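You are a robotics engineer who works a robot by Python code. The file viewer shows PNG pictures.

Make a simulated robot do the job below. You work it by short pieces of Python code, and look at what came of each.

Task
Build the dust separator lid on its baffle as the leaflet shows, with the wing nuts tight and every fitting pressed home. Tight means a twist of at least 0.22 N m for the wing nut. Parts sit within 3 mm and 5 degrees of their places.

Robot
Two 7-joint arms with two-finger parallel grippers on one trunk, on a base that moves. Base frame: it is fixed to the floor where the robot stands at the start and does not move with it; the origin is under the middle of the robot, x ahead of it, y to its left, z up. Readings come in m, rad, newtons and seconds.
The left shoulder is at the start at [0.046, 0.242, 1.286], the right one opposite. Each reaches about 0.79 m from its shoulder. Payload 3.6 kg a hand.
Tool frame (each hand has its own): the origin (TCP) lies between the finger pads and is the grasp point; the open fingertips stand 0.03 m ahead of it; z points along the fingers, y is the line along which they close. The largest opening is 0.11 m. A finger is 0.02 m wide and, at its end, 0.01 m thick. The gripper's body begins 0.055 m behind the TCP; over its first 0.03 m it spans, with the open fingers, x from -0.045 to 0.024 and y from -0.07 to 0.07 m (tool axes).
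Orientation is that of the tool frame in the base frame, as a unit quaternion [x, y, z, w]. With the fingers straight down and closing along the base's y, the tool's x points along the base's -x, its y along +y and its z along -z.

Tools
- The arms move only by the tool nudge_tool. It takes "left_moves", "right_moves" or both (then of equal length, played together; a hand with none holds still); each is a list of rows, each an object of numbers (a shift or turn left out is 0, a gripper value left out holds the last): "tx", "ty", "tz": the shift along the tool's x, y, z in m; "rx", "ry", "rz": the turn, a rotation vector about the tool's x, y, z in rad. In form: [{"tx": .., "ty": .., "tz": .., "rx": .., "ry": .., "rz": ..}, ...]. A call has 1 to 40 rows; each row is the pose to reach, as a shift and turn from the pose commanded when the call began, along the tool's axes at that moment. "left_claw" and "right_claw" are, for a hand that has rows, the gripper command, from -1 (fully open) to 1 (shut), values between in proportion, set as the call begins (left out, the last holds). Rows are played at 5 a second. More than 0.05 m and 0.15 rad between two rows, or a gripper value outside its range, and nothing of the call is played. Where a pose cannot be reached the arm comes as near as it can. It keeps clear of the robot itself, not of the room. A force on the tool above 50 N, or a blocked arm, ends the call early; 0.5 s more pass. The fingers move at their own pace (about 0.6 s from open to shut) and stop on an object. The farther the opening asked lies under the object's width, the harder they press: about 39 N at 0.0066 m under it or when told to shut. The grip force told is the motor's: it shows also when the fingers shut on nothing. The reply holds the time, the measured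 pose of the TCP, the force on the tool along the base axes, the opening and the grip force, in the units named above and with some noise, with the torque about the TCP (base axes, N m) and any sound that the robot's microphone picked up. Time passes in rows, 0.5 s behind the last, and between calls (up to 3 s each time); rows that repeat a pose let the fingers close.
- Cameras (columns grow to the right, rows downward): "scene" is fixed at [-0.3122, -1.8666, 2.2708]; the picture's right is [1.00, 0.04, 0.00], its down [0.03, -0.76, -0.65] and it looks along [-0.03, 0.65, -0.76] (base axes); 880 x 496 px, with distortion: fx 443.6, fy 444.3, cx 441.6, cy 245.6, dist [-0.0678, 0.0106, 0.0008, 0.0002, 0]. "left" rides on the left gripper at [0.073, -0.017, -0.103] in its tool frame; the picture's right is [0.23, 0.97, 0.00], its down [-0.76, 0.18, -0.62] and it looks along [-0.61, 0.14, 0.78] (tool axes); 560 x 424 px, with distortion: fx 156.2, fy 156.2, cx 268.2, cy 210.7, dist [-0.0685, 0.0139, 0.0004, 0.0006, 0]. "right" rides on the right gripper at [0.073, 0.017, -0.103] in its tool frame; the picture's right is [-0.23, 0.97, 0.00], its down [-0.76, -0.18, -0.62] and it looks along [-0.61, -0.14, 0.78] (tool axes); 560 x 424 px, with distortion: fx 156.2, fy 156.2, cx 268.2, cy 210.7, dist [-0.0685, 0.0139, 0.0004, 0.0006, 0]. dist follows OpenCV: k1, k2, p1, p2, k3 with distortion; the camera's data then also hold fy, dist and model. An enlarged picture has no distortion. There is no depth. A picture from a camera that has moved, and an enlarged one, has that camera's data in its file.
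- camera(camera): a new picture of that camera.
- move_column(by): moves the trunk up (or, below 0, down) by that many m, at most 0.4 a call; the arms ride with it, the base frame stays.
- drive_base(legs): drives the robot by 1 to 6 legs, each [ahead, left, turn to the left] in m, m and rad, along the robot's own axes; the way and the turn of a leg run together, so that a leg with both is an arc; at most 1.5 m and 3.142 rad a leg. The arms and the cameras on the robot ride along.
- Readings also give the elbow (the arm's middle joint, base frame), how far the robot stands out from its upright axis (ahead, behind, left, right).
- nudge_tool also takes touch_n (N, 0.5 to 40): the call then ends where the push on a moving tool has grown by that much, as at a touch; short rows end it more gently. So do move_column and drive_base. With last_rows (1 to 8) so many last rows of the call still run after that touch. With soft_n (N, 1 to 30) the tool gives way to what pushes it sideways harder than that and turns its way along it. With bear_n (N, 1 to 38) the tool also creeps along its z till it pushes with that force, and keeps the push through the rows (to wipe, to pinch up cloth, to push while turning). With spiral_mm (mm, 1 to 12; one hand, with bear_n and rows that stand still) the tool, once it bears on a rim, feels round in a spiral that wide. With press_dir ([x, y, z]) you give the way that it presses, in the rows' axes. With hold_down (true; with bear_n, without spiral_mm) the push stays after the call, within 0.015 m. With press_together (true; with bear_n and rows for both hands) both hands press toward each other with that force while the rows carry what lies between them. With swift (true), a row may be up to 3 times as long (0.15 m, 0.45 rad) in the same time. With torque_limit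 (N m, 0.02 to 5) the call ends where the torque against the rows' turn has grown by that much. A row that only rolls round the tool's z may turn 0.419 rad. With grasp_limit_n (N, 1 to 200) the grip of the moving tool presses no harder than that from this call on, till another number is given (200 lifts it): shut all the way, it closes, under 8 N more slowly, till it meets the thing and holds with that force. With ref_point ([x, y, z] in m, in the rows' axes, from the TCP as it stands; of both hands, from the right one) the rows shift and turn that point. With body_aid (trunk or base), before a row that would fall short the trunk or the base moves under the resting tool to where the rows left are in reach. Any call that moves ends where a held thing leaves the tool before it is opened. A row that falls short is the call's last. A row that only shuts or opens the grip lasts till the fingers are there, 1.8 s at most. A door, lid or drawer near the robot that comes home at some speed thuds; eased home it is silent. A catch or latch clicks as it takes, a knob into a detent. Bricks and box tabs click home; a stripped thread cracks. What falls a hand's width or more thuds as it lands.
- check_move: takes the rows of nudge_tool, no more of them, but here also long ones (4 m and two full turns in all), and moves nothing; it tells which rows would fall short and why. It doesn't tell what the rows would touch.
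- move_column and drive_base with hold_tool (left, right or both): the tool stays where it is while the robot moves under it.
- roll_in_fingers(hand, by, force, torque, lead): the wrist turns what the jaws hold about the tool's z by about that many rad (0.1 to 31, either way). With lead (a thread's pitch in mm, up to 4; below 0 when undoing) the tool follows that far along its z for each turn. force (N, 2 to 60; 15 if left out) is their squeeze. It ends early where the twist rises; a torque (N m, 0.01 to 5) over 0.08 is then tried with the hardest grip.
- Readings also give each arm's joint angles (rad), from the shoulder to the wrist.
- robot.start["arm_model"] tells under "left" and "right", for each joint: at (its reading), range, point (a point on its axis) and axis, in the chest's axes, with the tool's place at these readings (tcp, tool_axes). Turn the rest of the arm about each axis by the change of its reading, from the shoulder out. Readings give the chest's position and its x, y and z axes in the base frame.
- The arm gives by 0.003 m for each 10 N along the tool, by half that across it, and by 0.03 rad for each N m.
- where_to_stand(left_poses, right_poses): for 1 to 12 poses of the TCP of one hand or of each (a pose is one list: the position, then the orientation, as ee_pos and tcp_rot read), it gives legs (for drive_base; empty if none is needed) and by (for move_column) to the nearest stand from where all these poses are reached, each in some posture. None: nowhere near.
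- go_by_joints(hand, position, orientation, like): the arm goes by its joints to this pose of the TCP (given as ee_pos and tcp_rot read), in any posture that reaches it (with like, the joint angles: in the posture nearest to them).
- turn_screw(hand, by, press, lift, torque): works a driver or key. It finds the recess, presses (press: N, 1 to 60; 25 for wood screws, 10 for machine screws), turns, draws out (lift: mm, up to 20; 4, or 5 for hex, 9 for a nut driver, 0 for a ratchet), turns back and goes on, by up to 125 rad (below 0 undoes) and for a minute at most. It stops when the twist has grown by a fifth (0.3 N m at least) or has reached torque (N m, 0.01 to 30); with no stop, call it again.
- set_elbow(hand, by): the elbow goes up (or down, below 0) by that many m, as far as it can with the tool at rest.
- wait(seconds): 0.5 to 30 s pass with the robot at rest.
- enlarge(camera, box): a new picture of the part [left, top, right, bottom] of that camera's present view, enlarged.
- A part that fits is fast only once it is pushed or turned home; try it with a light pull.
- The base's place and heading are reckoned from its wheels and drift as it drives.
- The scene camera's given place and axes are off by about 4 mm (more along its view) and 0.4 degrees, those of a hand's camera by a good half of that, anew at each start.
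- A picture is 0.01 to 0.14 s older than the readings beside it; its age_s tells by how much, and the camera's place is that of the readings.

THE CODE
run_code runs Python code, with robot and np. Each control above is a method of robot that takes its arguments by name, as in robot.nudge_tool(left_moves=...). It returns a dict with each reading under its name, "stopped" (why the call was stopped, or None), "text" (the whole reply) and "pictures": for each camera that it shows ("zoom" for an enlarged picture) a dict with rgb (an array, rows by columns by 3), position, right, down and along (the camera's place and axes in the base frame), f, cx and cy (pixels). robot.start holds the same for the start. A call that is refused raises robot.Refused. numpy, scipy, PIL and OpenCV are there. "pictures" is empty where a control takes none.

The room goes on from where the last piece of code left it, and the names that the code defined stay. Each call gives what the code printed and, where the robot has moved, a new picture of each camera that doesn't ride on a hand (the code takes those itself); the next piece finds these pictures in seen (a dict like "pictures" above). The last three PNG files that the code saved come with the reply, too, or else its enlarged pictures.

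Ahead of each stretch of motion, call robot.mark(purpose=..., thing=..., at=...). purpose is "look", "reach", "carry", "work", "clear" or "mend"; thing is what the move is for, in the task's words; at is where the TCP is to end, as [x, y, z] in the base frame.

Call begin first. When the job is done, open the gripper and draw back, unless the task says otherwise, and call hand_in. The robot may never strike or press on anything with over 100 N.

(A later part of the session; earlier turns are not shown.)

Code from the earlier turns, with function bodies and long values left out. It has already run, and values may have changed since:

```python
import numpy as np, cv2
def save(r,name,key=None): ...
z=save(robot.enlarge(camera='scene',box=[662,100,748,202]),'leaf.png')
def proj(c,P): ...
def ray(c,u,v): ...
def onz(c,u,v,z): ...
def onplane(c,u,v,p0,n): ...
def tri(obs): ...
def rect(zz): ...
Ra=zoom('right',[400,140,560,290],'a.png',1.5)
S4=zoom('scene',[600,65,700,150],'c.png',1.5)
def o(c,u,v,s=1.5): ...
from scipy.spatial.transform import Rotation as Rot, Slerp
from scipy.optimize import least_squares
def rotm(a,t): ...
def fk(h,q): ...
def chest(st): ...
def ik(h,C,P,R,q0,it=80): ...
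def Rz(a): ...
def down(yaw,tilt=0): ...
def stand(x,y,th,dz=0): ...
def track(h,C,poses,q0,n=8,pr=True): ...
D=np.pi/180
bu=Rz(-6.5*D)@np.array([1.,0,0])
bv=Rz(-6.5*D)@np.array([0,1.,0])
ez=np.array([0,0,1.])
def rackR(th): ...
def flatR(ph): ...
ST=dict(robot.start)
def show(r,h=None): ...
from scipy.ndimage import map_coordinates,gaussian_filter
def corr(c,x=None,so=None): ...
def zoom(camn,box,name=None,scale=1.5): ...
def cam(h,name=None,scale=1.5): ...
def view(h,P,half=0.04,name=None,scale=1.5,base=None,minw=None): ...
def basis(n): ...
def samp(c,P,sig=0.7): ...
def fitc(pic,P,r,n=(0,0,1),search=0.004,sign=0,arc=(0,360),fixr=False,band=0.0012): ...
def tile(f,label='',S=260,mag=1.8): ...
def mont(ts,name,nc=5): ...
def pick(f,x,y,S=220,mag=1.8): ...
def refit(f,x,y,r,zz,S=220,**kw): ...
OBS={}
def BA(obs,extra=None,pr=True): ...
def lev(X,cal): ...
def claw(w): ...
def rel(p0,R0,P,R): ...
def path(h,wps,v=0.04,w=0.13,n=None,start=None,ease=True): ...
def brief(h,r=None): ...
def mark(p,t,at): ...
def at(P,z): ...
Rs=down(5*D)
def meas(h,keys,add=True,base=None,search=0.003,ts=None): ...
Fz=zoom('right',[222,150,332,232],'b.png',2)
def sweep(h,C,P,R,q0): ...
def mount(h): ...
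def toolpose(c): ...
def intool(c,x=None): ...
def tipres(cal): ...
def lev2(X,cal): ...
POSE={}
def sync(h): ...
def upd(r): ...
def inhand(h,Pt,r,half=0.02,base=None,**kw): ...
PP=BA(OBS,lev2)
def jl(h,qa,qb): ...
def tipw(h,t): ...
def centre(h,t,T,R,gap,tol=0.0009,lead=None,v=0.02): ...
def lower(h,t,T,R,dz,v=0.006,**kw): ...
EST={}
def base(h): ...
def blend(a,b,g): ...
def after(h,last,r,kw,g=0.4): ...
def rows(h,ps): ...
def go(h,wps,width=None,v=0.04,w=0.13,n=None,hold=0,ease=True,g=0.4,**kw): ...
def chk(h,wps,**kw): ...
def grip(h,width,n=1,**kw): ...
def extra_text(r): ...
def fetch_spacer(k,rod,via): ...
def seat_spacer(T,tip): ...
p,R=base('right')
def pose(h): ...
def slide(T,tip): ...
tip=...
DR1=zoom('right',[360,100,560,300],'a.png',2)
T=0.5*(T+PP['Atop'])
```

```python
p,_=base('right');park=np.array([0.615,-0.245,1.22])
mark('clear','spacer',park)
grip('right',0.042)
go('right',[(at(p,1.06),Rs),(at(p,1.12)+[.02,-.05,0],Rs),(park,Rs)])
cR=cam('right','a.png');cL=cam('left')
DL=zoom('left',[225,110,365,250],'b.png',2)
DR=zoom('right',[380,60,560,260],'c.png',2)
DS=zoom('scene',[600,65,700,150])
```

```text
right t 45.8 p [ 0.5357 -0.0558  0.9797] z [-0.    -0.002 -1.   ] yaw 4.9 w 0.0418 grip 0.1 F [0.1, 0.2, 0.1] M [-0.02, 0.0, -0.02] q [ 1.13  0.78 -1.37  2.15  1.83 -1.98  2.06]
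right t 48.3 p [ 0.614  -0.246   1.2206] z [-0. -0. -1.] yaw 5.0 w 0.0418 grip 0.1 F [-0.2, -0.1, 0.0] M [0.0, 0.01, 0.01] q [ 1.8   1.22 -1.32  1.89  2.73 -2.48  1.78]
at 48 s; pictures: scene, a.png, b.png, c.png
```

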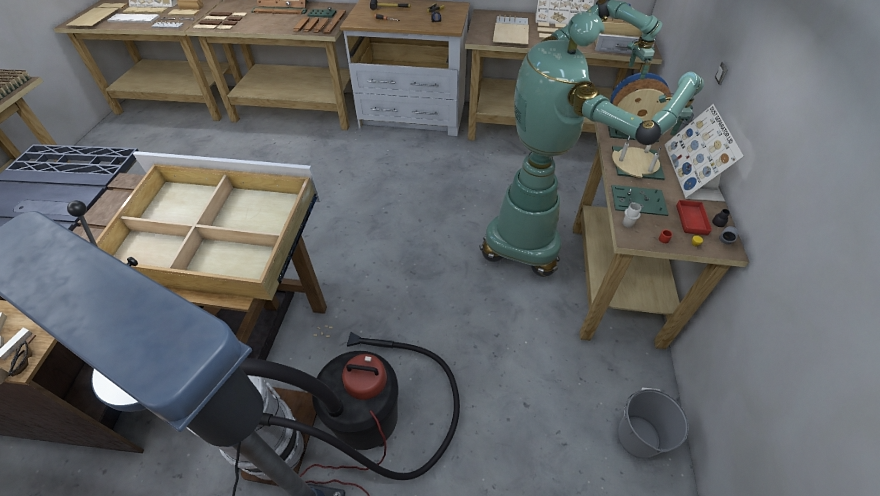

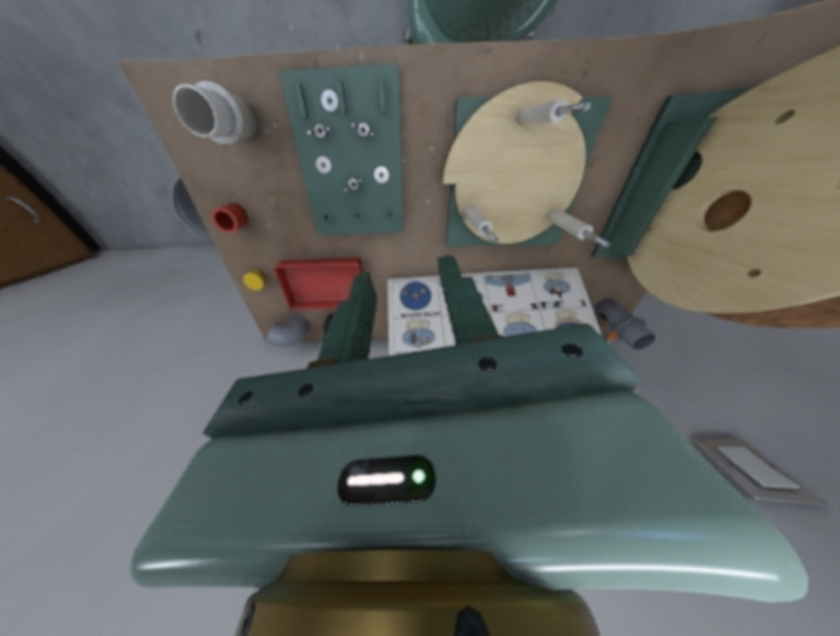

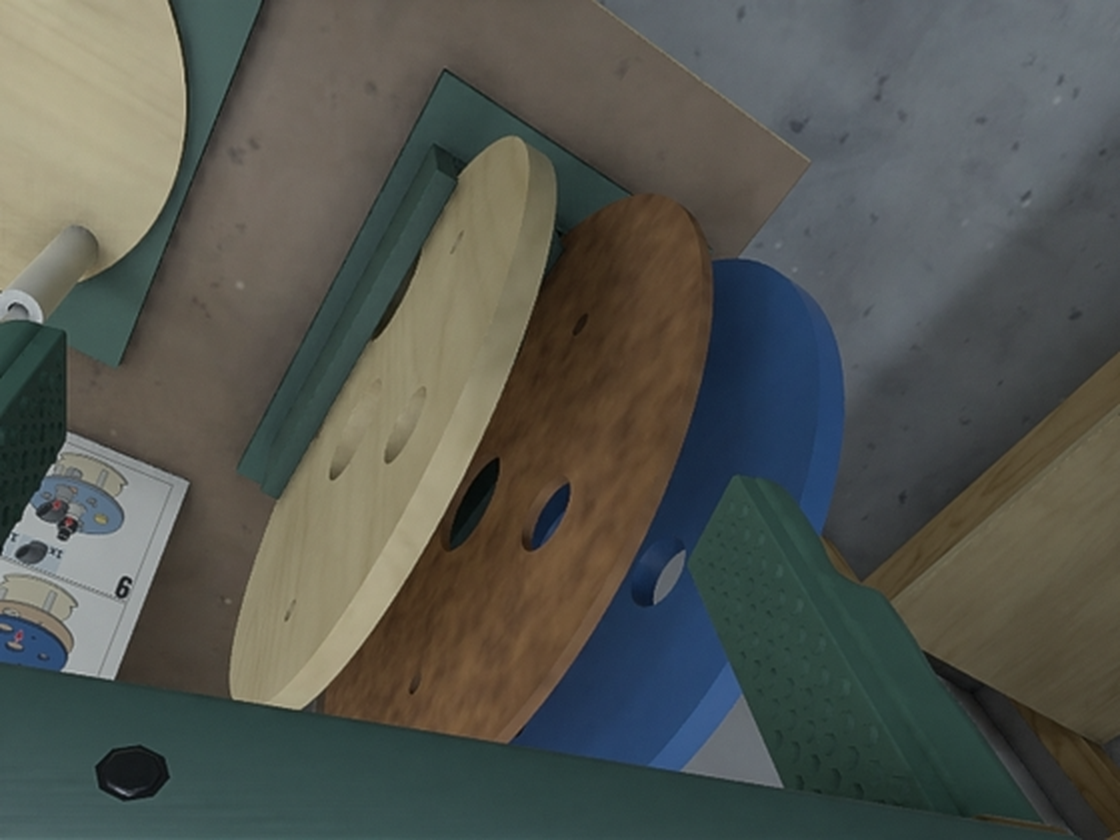

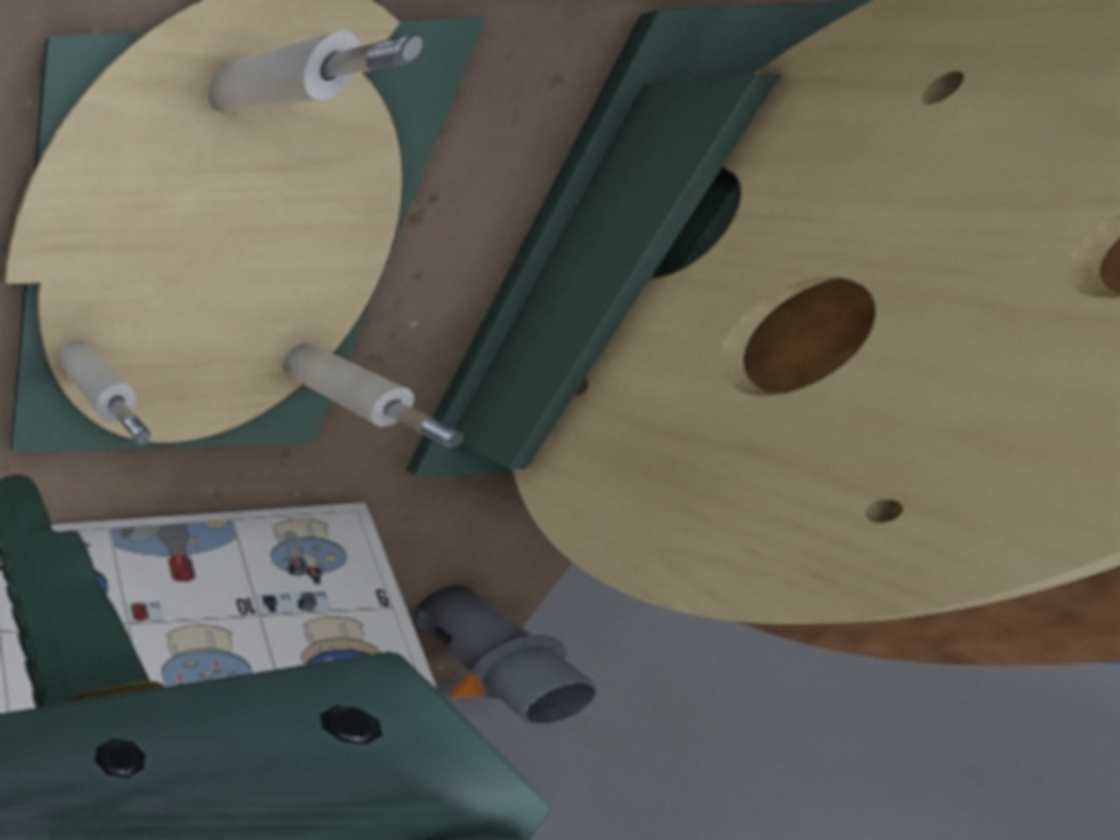

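```python
PP=BA(OBS,lev2,pr=False)
RODS=np.array([PP[k][:2] for k in('Atop','Btop','Ctop')])
s=least_squares(lambda x:np.linalg.norm(RODS-x[:2],axis=1)-x[2],[.63,-.05,.09]);cen=np.r_[s.x[:2],0];print(cen,s.x[2],np.degrees(np.arctan2(*(RODS-cen[:2]).T[::-1]))%360)
for k,v in dict(A=[o(DL,457,242,2),o(DR,942,87,2),o(DR1,509,222,2)],B=[o(DL,290,610,2),o(DR,884,510,2)],P=[o(DL,405,425,2),o(DR1,630,428,2)],O=[o(DL,356,430,2),o(DR,799,336,2),o(DR1,430,419,2)]).items():
    P,r=tri([(corr(c),u,w) for c,u,w in v]);print(k,P.round(4),'u %.4f v %.4f'%(P@bu,P@bv),r)
def pol(r,a): return np.array([r*np.cos(a*D),r*np.sin(a*D)])
def disc_holes(m): return {'A':(pol(m['rr'],280),m['rh']),'B':(pol(m['rr'],145),m['rh']),'C':(pol(m['rr'],30),m['rh']),'O':(np.zeros(2),m['ro']),'P':(pol(m['pr'],m['pa']),m['rp']),'I':(pol(m['ir'],m['ia']),m['ro'])}
def solid(m,Q):
    d=np.linalg.norm(Q[...,:2],axis=-1)<m['R']-3e-4
    for c,r in disc_holes(m).values(): d&=np.linalg.norm(Q[...,:2]-c,axis=-1)>r+3e-4
    return d
def hidden(m,t,R,cp,P):
    a=R.T@(cp-t);Q=(P-t)@R;hid=np.zeros(len(P),bool)
    for zz in np.linspace(0,-m['th'],5):
        s=(zz-a[2])/(Q[:,2]-a[2]+1e-12);X=a+s[:,None]*(Q-a);hid|=(s>0)&(s<0.999)&solid(m,X)
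    return hid
def disc_pts(m,skip=''):
    out=[];tan=[]
    for k,(c,r) in list(disc_holes(m).items())+[('R',(np.zeros(2),m['R']))]:
        if k in skip: continue
        n=120 if k=='R' else 28;a=np.linspace(0,2*np.pi,n,endpoint=False)
        for zz in (0,-m['th']):
            out.append(np.c_[c[0]+r*np.cos(a),c[1]+r*np.sin(a),np.full(n,zz)]);tan.append(np.c_[-np.sin(a),np.cos(a),np.zeros(n)])
    return np.vstack(out),np.vstack(tan)
def sampuv(c,uv):
    if '_g' not in c: c['_g']=np.stack([gaussian_filter(c['rgb'][...,i].astype(float),0.8) for i in range(3)],-1)
    return np.stack([map_coordinates(c['_g'][...,i],[uv[...,1],uv[...,0]],order=1,mode='nearest') for i in range(3)],-1)
def edgefit(ptsf,m,t,R,pics,free=(),bands=(8,5,3,2),vis=None,name=None,prior=None,thr=2.5):
    m=dict(m);t=np.array(t,float);cs=[corr(p) for p in pics]
    for band in bands:
        Q,Tn=ptsf(m);P=t+Q@R.T;data=[]
        for c in cs:
            uv=proj(c,P);d=proj(c,P+1e-4*Tn@R.T)-uv;nn=np.c_[-d[:,1],d[:,0]];nn/=np.linalg.norm(nn,axis=1)[:,None]+1e-12
            Hh,Ww=c['rgb'].shape[:2];ok=(uv[:,0]>4)&(uv[:,0]<Ww-5)&(uv[:,1]>4)&(uv[:,1]<Hh-5)&((P-c['position'])@c['along']>0.01)
            if vis: ok&=vis(m,t,R,c,P)
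            ix=np.where(ok)[0];s=np.linspace(-band,band,int(8*band)+1);X=uv[ix,None]+s[None,:,None]*nn[ix,None]
            if len(ix)==0: data.append((c,ix,np.zeros((0,2)),np.zeros((0,2)),np.zeros(0)));continue
            g=np.linalg.norm(sampuv(c,X+.7*nn[ix,None])-sampuv(c,X-.7*nn[ix,None]),axis=-1);j=(g*np.exp(-.5*(s/band/1.2)**2)).argmax(1);gm=g[np.arange(len(ix)),j]
            k=(gm>thr)&(j>0)&(j<len(s)-1);data.append((c,ix[k],X[np.arange(len(ix)),j][k],nn[ix][k],np.minimum(1,gm[k]/12)**.5))
        def f(x):
            mm=dict(m)
            for i,k in enumerate(free): mm[k]=m[k]+x[6+i]*(500 if k in('pa','ia') else 1)
            P=t+x[:3]+(ptsf(mm)[0] if free else Q)@(Rot.from_rotvec(x[3:6]).as_matrix()@R).T
            r=[w*((proj(c,P[ix])-X)*nn).sum(1) for c,ix,X,nn,w in data if len(ix)]+[x/np.r_[[.02]*3,[.2]*3,[.01]*len(free)]]
            if prior: r.append(prior(t+x[:3],Rot.from_rotvec(x[3:6]).as_matrix()@R))
            return np.concatenate(r)
        s=least_squares(f,np.zeros(6+len(free)),loss='cauchy',f_scale=max(.5,band/4),x_scale=1e-3,max_nfev=20)
        for i,k in enumerate(free): m[k]=m[k]+s.x[6+i]*(500 if k in('pa','ia') else 1)
        t=t+s.x[:3];R=Rot.from_rotvec(s.x[3:6]).as_matrix()@R
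    if name:
        ims=[];P=t+ptsf(m)[0]@R.T
        for c in cs:
            k=840/c['rgb'].shape[1];im=cv2.resize(c['rgb'],(840,630),interpolation=cv2.INTER_CUBIC);ky=630/c['rgb'].shape[0];ok=vis(m,t,R,c,P) if vis else np.ones(len(P),bool)
            for p in proj(c,P[ok]):
                if np.abs(p).max()<5000: cv2.circle(im,(int(round((p[0]+.5)*k-.5)),int(round((p[1]+.5)*ky-.5))),1,(255,0,0),-1)
            ims.append(im)
        mont(ims,name,2)
    print('fit n',[len(d[1]) for d in data],'med px %.2f'%np.median(np.abs(s.fun)))
    return m,t,R
def gripmask(c,P):
    # points hidden by the camera's own hand
    if c['name']=='scene': return np.ones(len(P),bool)
    p,R=toolpose(c);a=R.T@(c['position']-p);Q=(P-p)@R;s=(-0.055-a[2])/(Q[:,2]-a[2]+1e-12);X=a+s[:,None]*(Q-a)
    return ~((s>0)&(X[:,0]<0.027)&(np.abs(X[:,1])<0.085))&(Q[:,2]>-0.05)
OCC=[]
def dvis(m,t,R,c,P):
    ok=~hidden(m,t,R,c['position'],P)&gripmask(c,P)
    for mm,tt,RR in OCC: ok&=~hidden(mm,tt,RR,c['position'],P)
    return ok
def rack_disc_R(off): 
    x=np.cos(off*D)*bu+np.sin(off*D)*ez;return np.stack([x,np.cross(-bv,x),-bv],1)
mP=dict(R=.138,th=.012,rr=.092,rh=.0055,ro=.025,rp=.016,pr=.086,pa=212,ir=.092,ia=335)
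mP,tP,RP=edgefit(disc_pts,mP,[.6705,.179,1.009],rack_disc_R(-89),[DL,DR,DR1,DS],free=('R','th','rh','ro','rp','pr','pa'),bands=(10,6,4,3,2),vis=dvis,name='a.png')
print({k:round(v,4) for k,v in mP.items()},tP.round(4),tP@bu,tP@bv,RP.round(3))
```

```text
[ 0.62932833 -0.04896563  0.        ] 0.092057814711269 [183.97514786  48.50433118 293.70455167]
A [0.5784 0.1867 0.9928] u 0.5535 v 0.2510 [0.0006 0.0007 0.0002]
B [0.7206 0.1718 1.0841] u 0.6965 v 0.2523 [0.0007 0.0007]
P [0.6237 0.1821 1.0815] u 0.5991 v 0.2515 [0.0001 0.0001]
O [0.6672 0.1775 1.0107] u 0.6428 v 0.2519 [0.0006 0.0008 0.0006]
fit n [282, 209, 222, 265] med px 0.27
{'R': np.float64(0.1367), 'th': np.float64(0.0121), 'rr': 0.092, 'rh': np.float64(0.0048), 'ro': np.float64(0.0253), 'rp': np.float64(0.0156), 'pr': np.float64(0.0853), 'pa': np.float64(211.8065), 'ir': 0.092, 'ia': 335} [0.6687 0.1773 1.0086] 0.6442929033852924 0.2518604992312916 [[-0.001  0.995 -0.103]
 [-0.001 -0.103 -0.995]
 [-1.    -0.001  0.001]]
at 48 s; pictures: a.png
```

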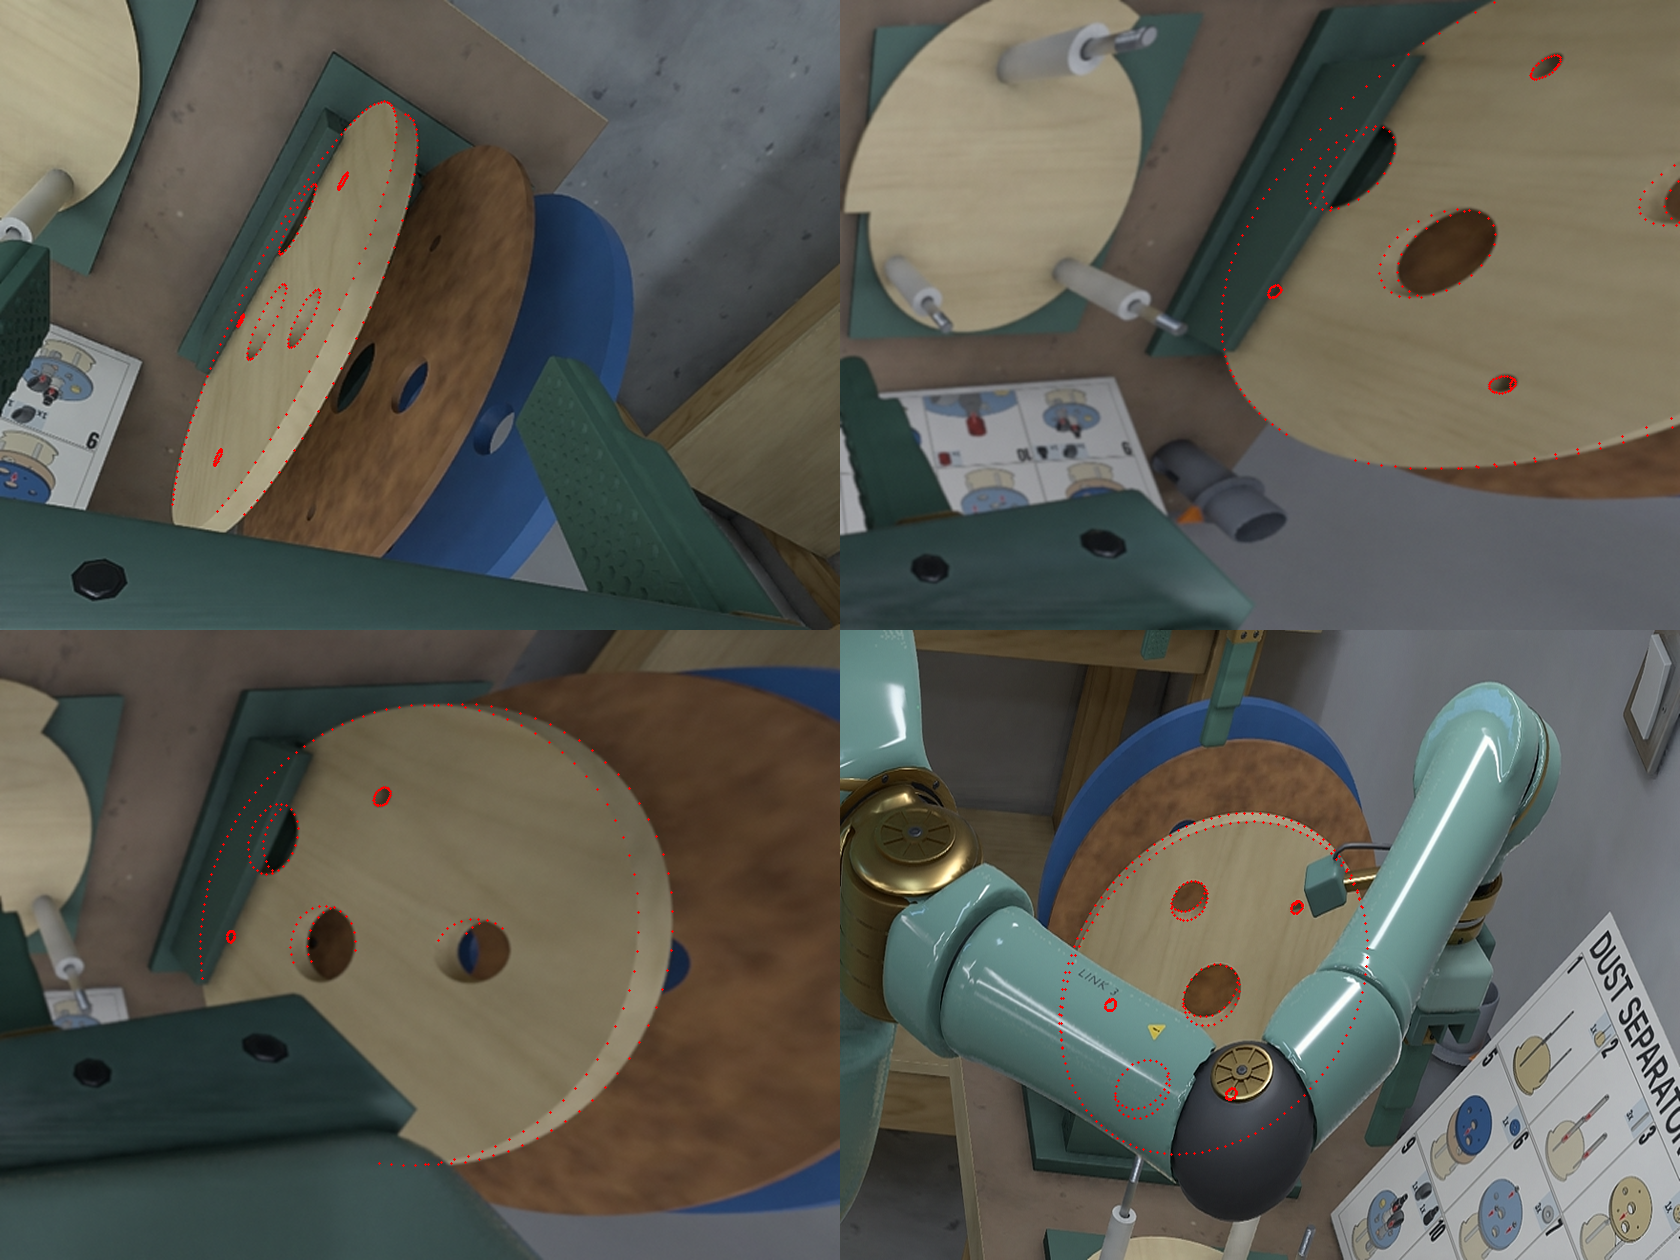

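```python
bv=-at(RP[:,2],0);bv/=np.linalg.norm(bv);bu=np.cross(bv,ez)
YAW=-96.27*D
def pnp(m,obs,t0,R0,fixR=False):
    H=disc_holes(m)
    def f(x):
        R=Rot.from_rotvec(x[3:]).as_matrix()@R0
        return np.r_[np.concatenate([proj(corr(c),x[:3]+R@np.r_[H[k][0],0])[0]-[u,v] for k,(c,u,v) in obs]),x[3:]/(0.003 if fixR else 1)]
    s=least_squares(f,np.r_[t0,0,0,0]);print('pnp',np.abs(s.fun).max().round(1));return s.x[:3],Rot.from_rotvec(s.x[3:]).as_matrix()@R0
mP.update(R=.1367,th=.012,rh=.0048,ro=.0253,rp=.0156,pr=.0853,pa=212)
mC=dict(mP,R=.15,th=.006)
tC,RC=pnp(mC,[('A',o(DL,580,323,2)),('B',o(DL,415,682,2)),('P',o(DL,547,515,2)),('O',o(DL,471,503,2))],tP+bv*.055,RP,True)
print(tC,tC@bu,tC@bv)
OCC=[(mP,tP,RP)]
mC,tC,RC=edgefit(disc_pts,mC,tC,RC,[DL,DR1,S4,Ra],free=('R','th','rh','ro','rp'),bands=(16,10,6,4,3,2),vis=dvis,name='a.png')
print({k:round(v,4) for k,v in mC.items()},tC.round(4),tC@bu,tC@bv,RC.round(3),tP@bu,tP@bv)
OCC=[(mP,tP,RP),(mC,tC,RC)]
mB=dict(mP,R=mC['R']);tB=tC+bv*(tC@bv-tP@bv-0.006)
mB,tB,RB=edgefit(disc_pts,mB,tB,RC,[DL,DR1,S4,DS],free=('R','th'),bands=(16,10,6,4,3,2),vis=dvis,name='b.png')
print({k:round(v,4) for k,v in mB.items()},tB.round(4),tB@bu,tB@bv,RB.round(3))
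```

```text
pnp 0.8
[0.6751027  0.23879373 1.02209878] 0.6467944782272832 0.3073158153898755
fit n [284, 140, 118, 138] med px 0.36
{'R': np.float64(0.1502), 'th': np.float64(0.0), 'rr': 0.092, 'rh': np.float64(0.0002), 'ro': np.float64(0.0243), 'rp': np.float64(0.0128), 'pr': 0.0853, 'pa': 212, 'ir': 0.092, 'ia': 335} [0.6761 0.2389 1.0213] 0.6477806062712588 0.30749956766120234 [[-0.013  0.993 -0.121]
 [-0.034 -0.122 -0.992]
 [-0.999 -0.009  0.035]] 0.6467465513527685 0.2454912518583625
fit n [118, 16, 95, 108] med px 0.28
{'R': np.float64(0.152), 'th': np.float64(0.0), 'rr': 0.092, 'rh': 0.0048, 'ro': 0.0253, 'rp': 0.0156, 'pr': 0.0853, 'pa': 212, 'ir': 0.092, 'ia': 335} [0.6826 0.2975 1.0191] 0.6481569792671708 0.3664495444553408 [[-0.102  0.988 -0.12 ]
 [-0.05  -0.125 -0.991]
 [-0.993 -0.096  0.062]]
at 48 s; pictures: a.png, b.png
```

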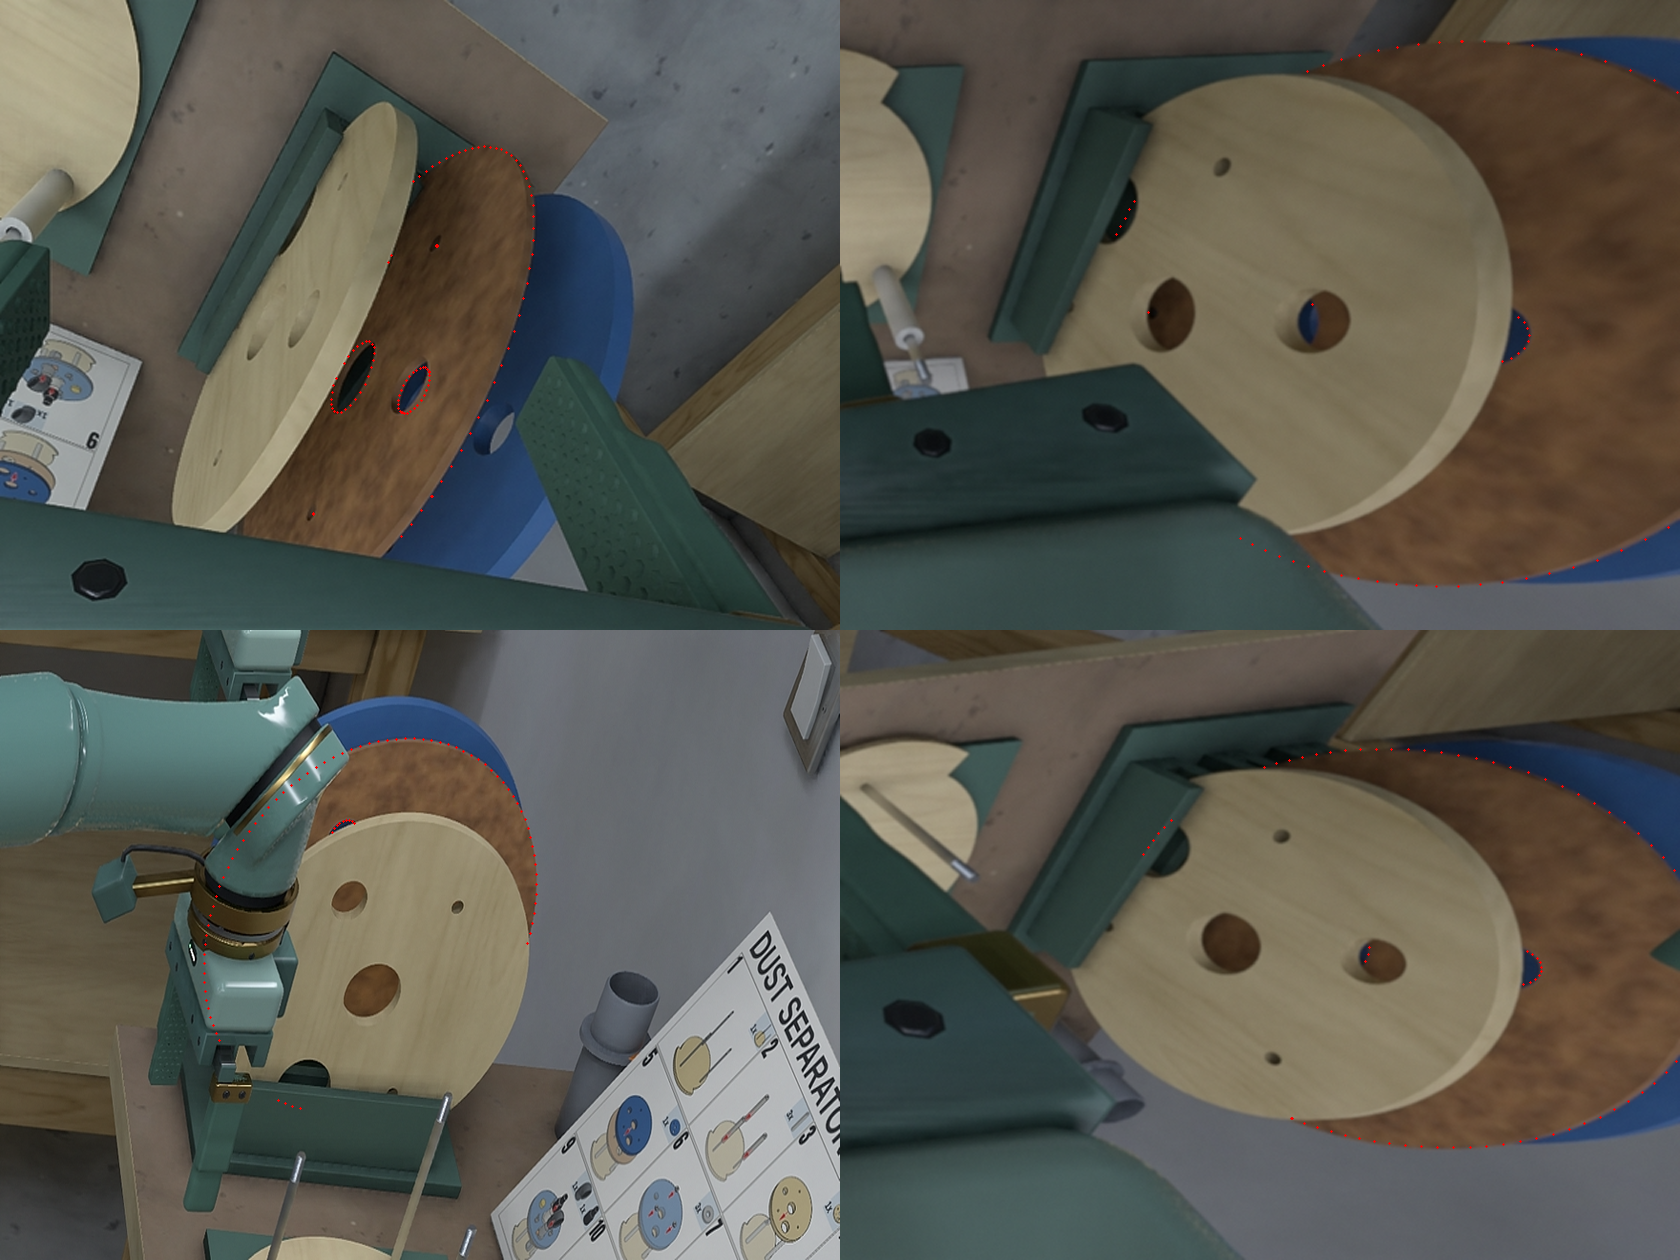

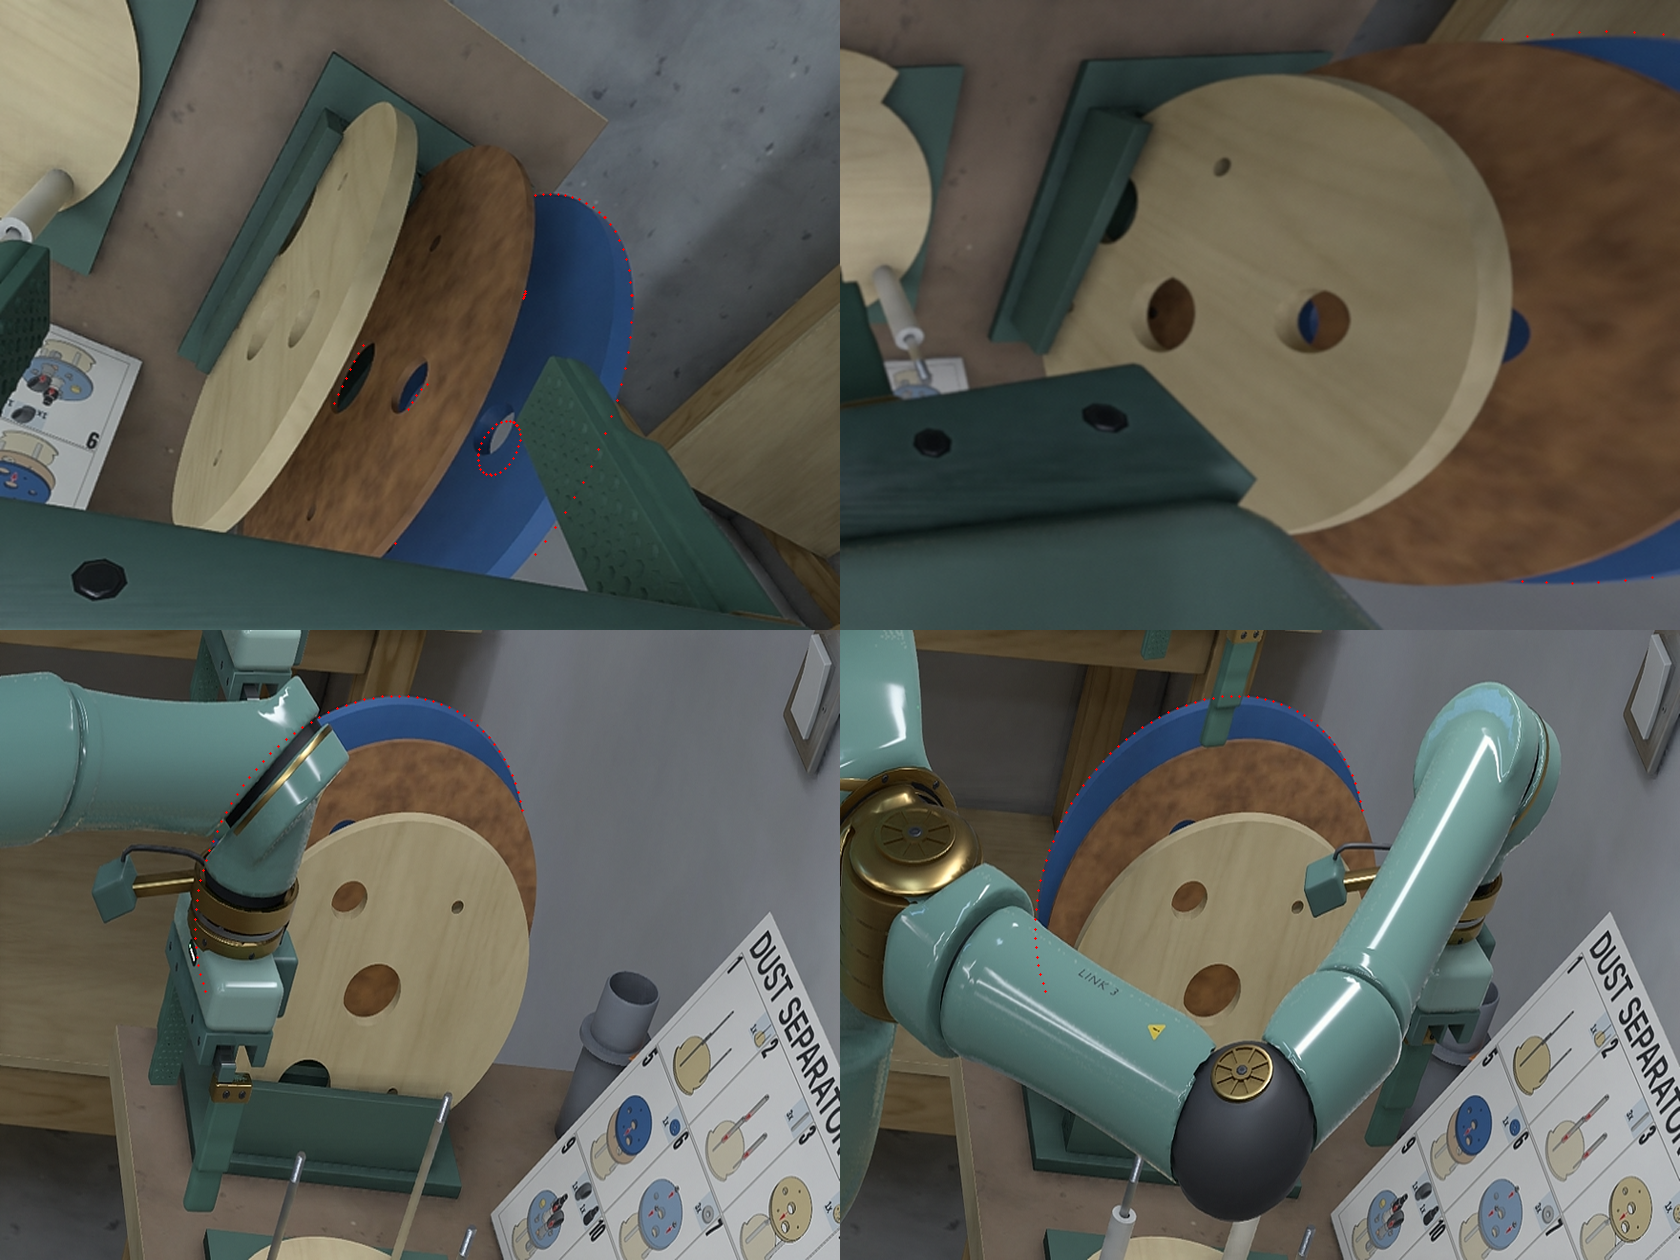

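```python
ct=intool(Fz)
for u,v in ((815,220),(870,355),(935,357),(995,505),(1110,725),(800,375)):
    _,u,v=o(Fz,u,v,2);print(onplane(ct,u,v,[0.0098,0,0],np.array([1.,0,0])).round(4))
z['stand']=0;cz=corr(z)
b0=onz(cz,235,225,.866);b1=onz(cz,335,477,.866)
t0=onplane(cz,482,24,b0,bv);t1=onplane(cz,630,272,b1,bv);print('leaflet',b0.round(3),b1.round(3),t0.round(3),t1.round(3))
LEAF=np.array([b0+(b1-b0)*a+(t0-b0)*b for a in np.linspace(0,1,30) for b in np.linspace(0,1,24)])
from scipy.spatial import cKDTree
def discc(R_,th):
    g=np.arange(-R_,R_+.001,.008);X,Y=np.meshgrid(g,g);k=X**2+Y**2<R_**2;a=np.linspace(0,2*np.pi,120)
    xy=np.r_[np.c_[X[k],Y[k]],np.c_[R_*np.cos(a),R_*np.sin(a)]];return np.r_[np.c_[xy,np.zeros(len(xy))],np.c_[xy,np.full(len(xy),-th)]]
def box(lo,hi,st=.008):
    g=[np.linspace(a,b,max(2,int((b-a)/st)+1)) for a,b in zip(lo,hi)];return np.array(np.meshgrid(*g)).reshape(3,-1).T
def handc(h,w):
    s=1 if h=='right' else -1
    return np.r_[box([-.01,w/2,.01],[.01,w/2+.01,.03],.005),box([-.01,-w/2-.01,.01],[.01,-w/2,.03],.005),box([-.012,w/2,-.055],[.012,w/2+.022,.01]),box([-.012,-w/2-.022,-.055],[.012,-w/2,.01]),
      box([-.045,-.07,-.085],[.024,.07,-.055]),box([-.045,-.085,-.125],[.03,.085,-.085]),box([-.045,-.045,-.22],[.045,.045,-.125],.012),box([.055,s*.017-.02,-.14],[.1,s*.017+.02,-.09])]
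Bm=np.stack([bu,bv,ez],1)
RODC=np.array([at(PP[k],zz) for k in('Atop','Btop','Ctop') for zz in np.arange(.88,1.031,.003)])
w0=PP['wall0']@Bm;print('wall',w0,PP['wall1']@Bm,PP['rack00']@Bm,PP['rack01']@Bm)
RACK=box([w0[0],w0[1]-.002,.865],[w0[0]+.2,.39,.935])@Bm.T
def plan_disc(m,t,R,th_deg,depth,zh,lift=0.09,zmid=0.03):
    r=np.cos(th_deg*D)*bu+np.sin(th_deg*D)*ez;r-=R[:,2]*(r@R[:,2]);r/=np.linalg.norm(r)
    zt=-r;yt=-R[:,2];Rg=np.stack([np.cross(yt,zt),yt,zt],1);pg=t-R[:,2]*m['th']/2+r*(m['R']-depth+.03)
    rt,rR=Rg.T@(t-pg),Rg.T@R
    Rf=Rz(YAW);tf=at(cen,zh);sl=Slerp([0,1],Rot.from_matrix([R,Rf]));Rr=m['R'];v0=t@bv;wps=[]
    u0=t@bu;u1=tf@bu;v1=tf@bv
    for a,vv,zz in ((0,v0,t[2]+lift*.5),(0,v0,t[2]+lift),(.33,v0-Rr*.5,1.03+Rr*.866+zmid),(.67,min(v0-Rr*.95,(v0+v1)/2),1.03+Rr*.5+zmid+.02),(.93,v1+.03,zh+.04),(1,v1,zh)):
        Rd=sl(a).as_matrix();td=Bm@np.array([u0+(u1-u0)*a,vv,zz]);Rt=Rd@rR.T;wps.append((td-Rt@rt,Rt))
    return pg,Rg,rt,rR,wps
def clear(ps,cloud,obs):
    return {k:round(float(min(T_.query(p+cloud@R.T)[0].min() for p,R in ps)),3) for k,T_ in obs.items()}
pr,Rr_=pose('right')
mC.update(R=.15,th=.005,rh=.0048,ro=.0253,rp=.0156);mB.update(R=.15,th=.012)
OB=dict(rods=cKDTree(RODC),leaf=cKDTree(LEAF),cork=cKDTree(tC+discc(.15,.005)@RP.T),rhand=cKDTree(pr+handc('right',.042)@Rr_.T),rack=cKDTree(RACK))
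pg,Rg,rt,rR,wps=plan_disc(mP,tP,RP,142,0.06,1.03+.012+.015)
pl,Rl=base('left');pre=pg-Rg[:,2]*0.085
app=[(pl+(pre-pl)*.5+[-.02,0,.02],Slerp([0,1],Rot.from_matrix([Rl,Rg]))(.6).as_matrix()),(pre,Rg)]
ps=path('left',app+[(pg,Rg)],start=(pl,Rl));print('approach',clear(ps,handc('left',.034),dict(OB,ply=cKDTree(tP+discc(.137,.012)@RP.T))))
ps=path('left',wps,start=(pg,Rg),v=.03,w=.1);print(len(ps),'hand',clear(ps,handc('left',.012),OB));print('disc',clear(ps[3:],rt+discc(.137,.012)@rR.T,OB))
chk('left',app+[(pg,Rg)]+wps+[(wps[-1][0]-[0,0,.065],wps[-1][1])],v=.08,w=.2,n=40)
```

```text
[0.0098 0.0313 0.0274]
[0.0098 0.0312 0.003 ]
[0.0098 0.0356 0.0009]
[ 0.0098  0.0349 -0.0185]
[ 0.0098  0.0355 -0.0398]
[0.0098 0.0258 0.0021]
leaflet [0.819 0.11  0.866] [ 0.792 -0.309  0.866] [0.965 0.095 1.13 ] [ 0.936 -0.324  1.133]
wall [0.54415451 0.22995555 0.93588228] [0.73996758 0.23000378 0.93349045] [0.5176139  0.22131794 0.86558854] [0.52030418 0.39716346 0.86586918]
approach {'rods': 0.165, 'leaf': 0.282, 'cork': 0.005, 'rhand': 0.231, 'rack': 0.113, 'ply': 0.01}
21 hand {'rods': 0.061, 'leaf': 0.284, 'cork': 0.016, 'rhand': 0.249, 'rack': 0.074}
disc {'rods': 0.015, 'leaf': 0.124, 'cork': 0.051, 'rhand': 0.125, 'rack': 0.036}
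left hand would fall short: row 11, 12 (row 11: joint 4 at its end (1 is at the shoulder); short by 0.006 m and 0.017 rad; another posture of the arm reaches the last pose; with body_aid the robot looks for a place from which the rows are in reach)
at 48 s; pictures: scene
```

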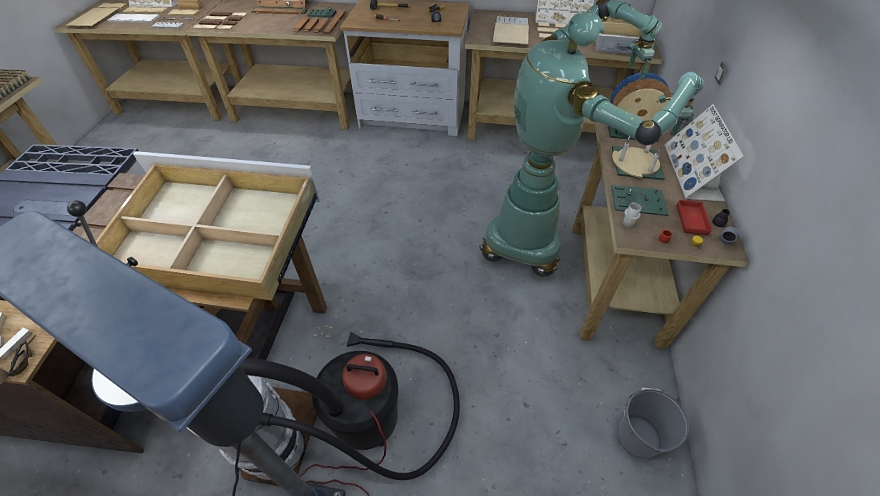

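```python
pg,Rg,rt,rR,wps=plan_disc(mP,tP,RP,141,0.048,1.03+.012+.015,zmid=0.04)
pre=pg+0.068*(np.cos(122*D)*bu+np.sin(122*D)*ez)
app=[(pl+(pre-pl)*.55+[-.005,0,.02],Slerp([0,1],Rot.from_matrix([Rl,Rg]))(.65).as_matrix()),(pre,Rg)]
ps=path('left',app+[(pg,Rg)],start=(pl,Rl));print('approach',clear(ps,handc('left',.036),dict(OB,ply=cKDTree(tP+discc(.137,.012)@RP.T))))
res=robot.check_move(left_moves=rows('left',path('left',app+[(pg,Rg)]+wps+[(wps[-1][0]-[0,0,.065],wps[-1][1])],start=base('left'),n=40)));print(res['text'])
if 'every row' in res['text']:
    mark('reach','plywood disc',pg)
    go('left',app,width=0.036)
    c=cam('left','a.png');Z=zoom('left',[200,130,340,250],'b.png')
```

```text
approach {'rods': 0.171, 'leaf': 0.293, 'cork': 0.015, 'rhand': 0.231, 'rack': 0.122, 'ply': 0.011}
every row is in reach
left t 50.4 p [0.5421 0.1977 1.1408] z [ 0.77  -0.082 -0.632] yaw -5.8 w 0.0357 grip 0.0 F [-1.5, -0.3, 0.4] M [0.03, -0.01, 0.01] q [ 1.91  0.59 -1.9   2.48  1.16 -1.67  2.3 ]
at 50 s; pictures: scene, a.png, b.png
```

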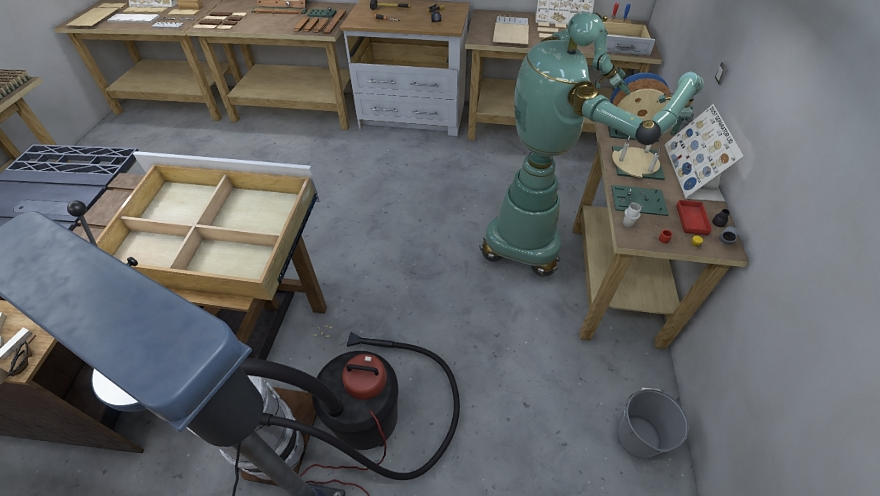

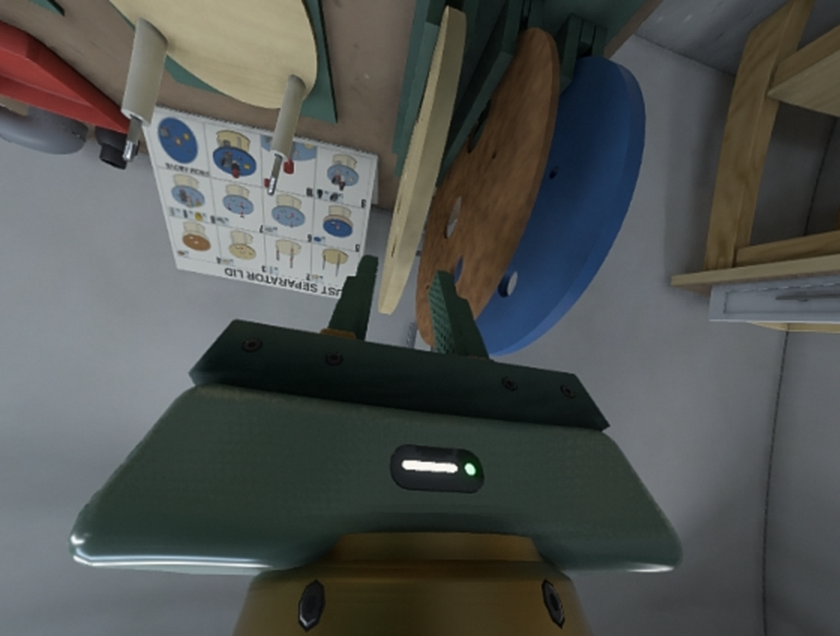

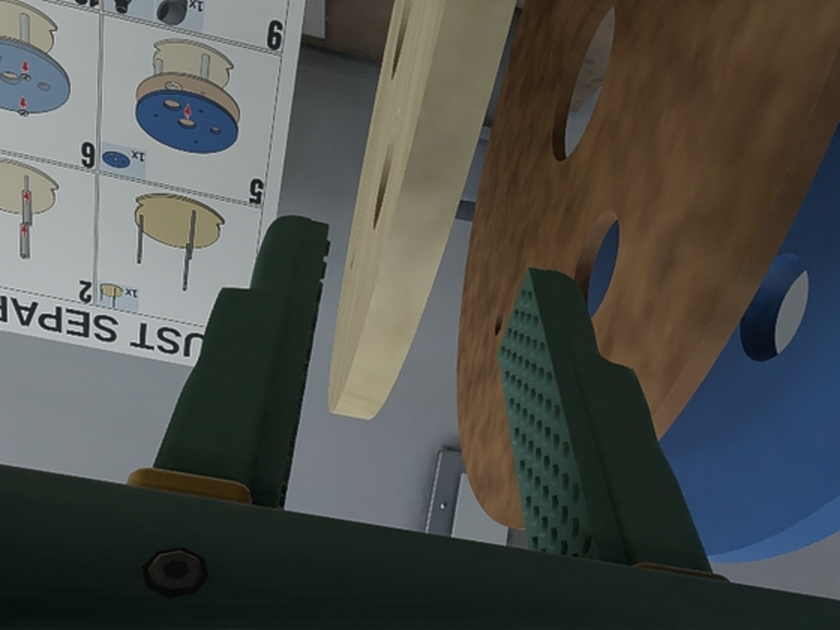

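```python
DL2=zoom('left',[240,0,450,250]);LF=zoom('left',[98,68,160,120],'b.png',2)
OCC=[]
_,tP2,RP2=edgefit(disc_pts,mP,tP,RP,[DL2,DL,DR],bands=(4,3,2),vis=dvis);print(tP2-tP,RP2[:,2])
go('left',[(pg,Rg)],v=0.02)
grip('left',0)
mark('carry','plywood disc',wps[-1][0]-[0,0,.065])
F0=np.array(ST['left_wrist_force'])
go('left',wps[:2],v=0.025)
c=cam('left','a.png');Z=zoom('right',[380,30,560,260],'c.png')
```

```text
fit n [298, 279, 202] med px 0.42
[-0.00060355 -0.00051774  0.00045176] [-0.10162122 -0.99481775  0.00328232]
left t 52.4 p [0.577  0.1938 1.0847] z [ 0.773 -0.079 -0.629] yaw -6.0 w 0.0357 grip 0.0 F [0.3, 0.7, -0.5] M [0.0, 0.03, -0.02] q [ 1.74  0.56 -1.96  2.31  0.93 -1.58  2.23]
left t 53.1 p [0.5775 0.1934 1.0844] z [ 0.773 -0.083 -0.629] yaw -6.1 w 0.0117 grip 38.8 F [0.2, -0.4, 0.9] M [-0.08, -0.01, -0.06] q [ 1.74  0.56 -1.96  2.31  0.93 -1.57  2.22]
left t 54.5 p [0.5774 0.1927 1.1728] z [ 0.765 -0.079 -0.639] yaw -6.0 w 0.0118 grip 38.9 F [0.3, 0.4, -3.6] M [0.07, 0.43, 0.01] q [ 1.92  0.58 -1.83  2.34  1.23 -1.57  2.13]
at 55 s; pictures: scene, b.png, a.png, c.png
```

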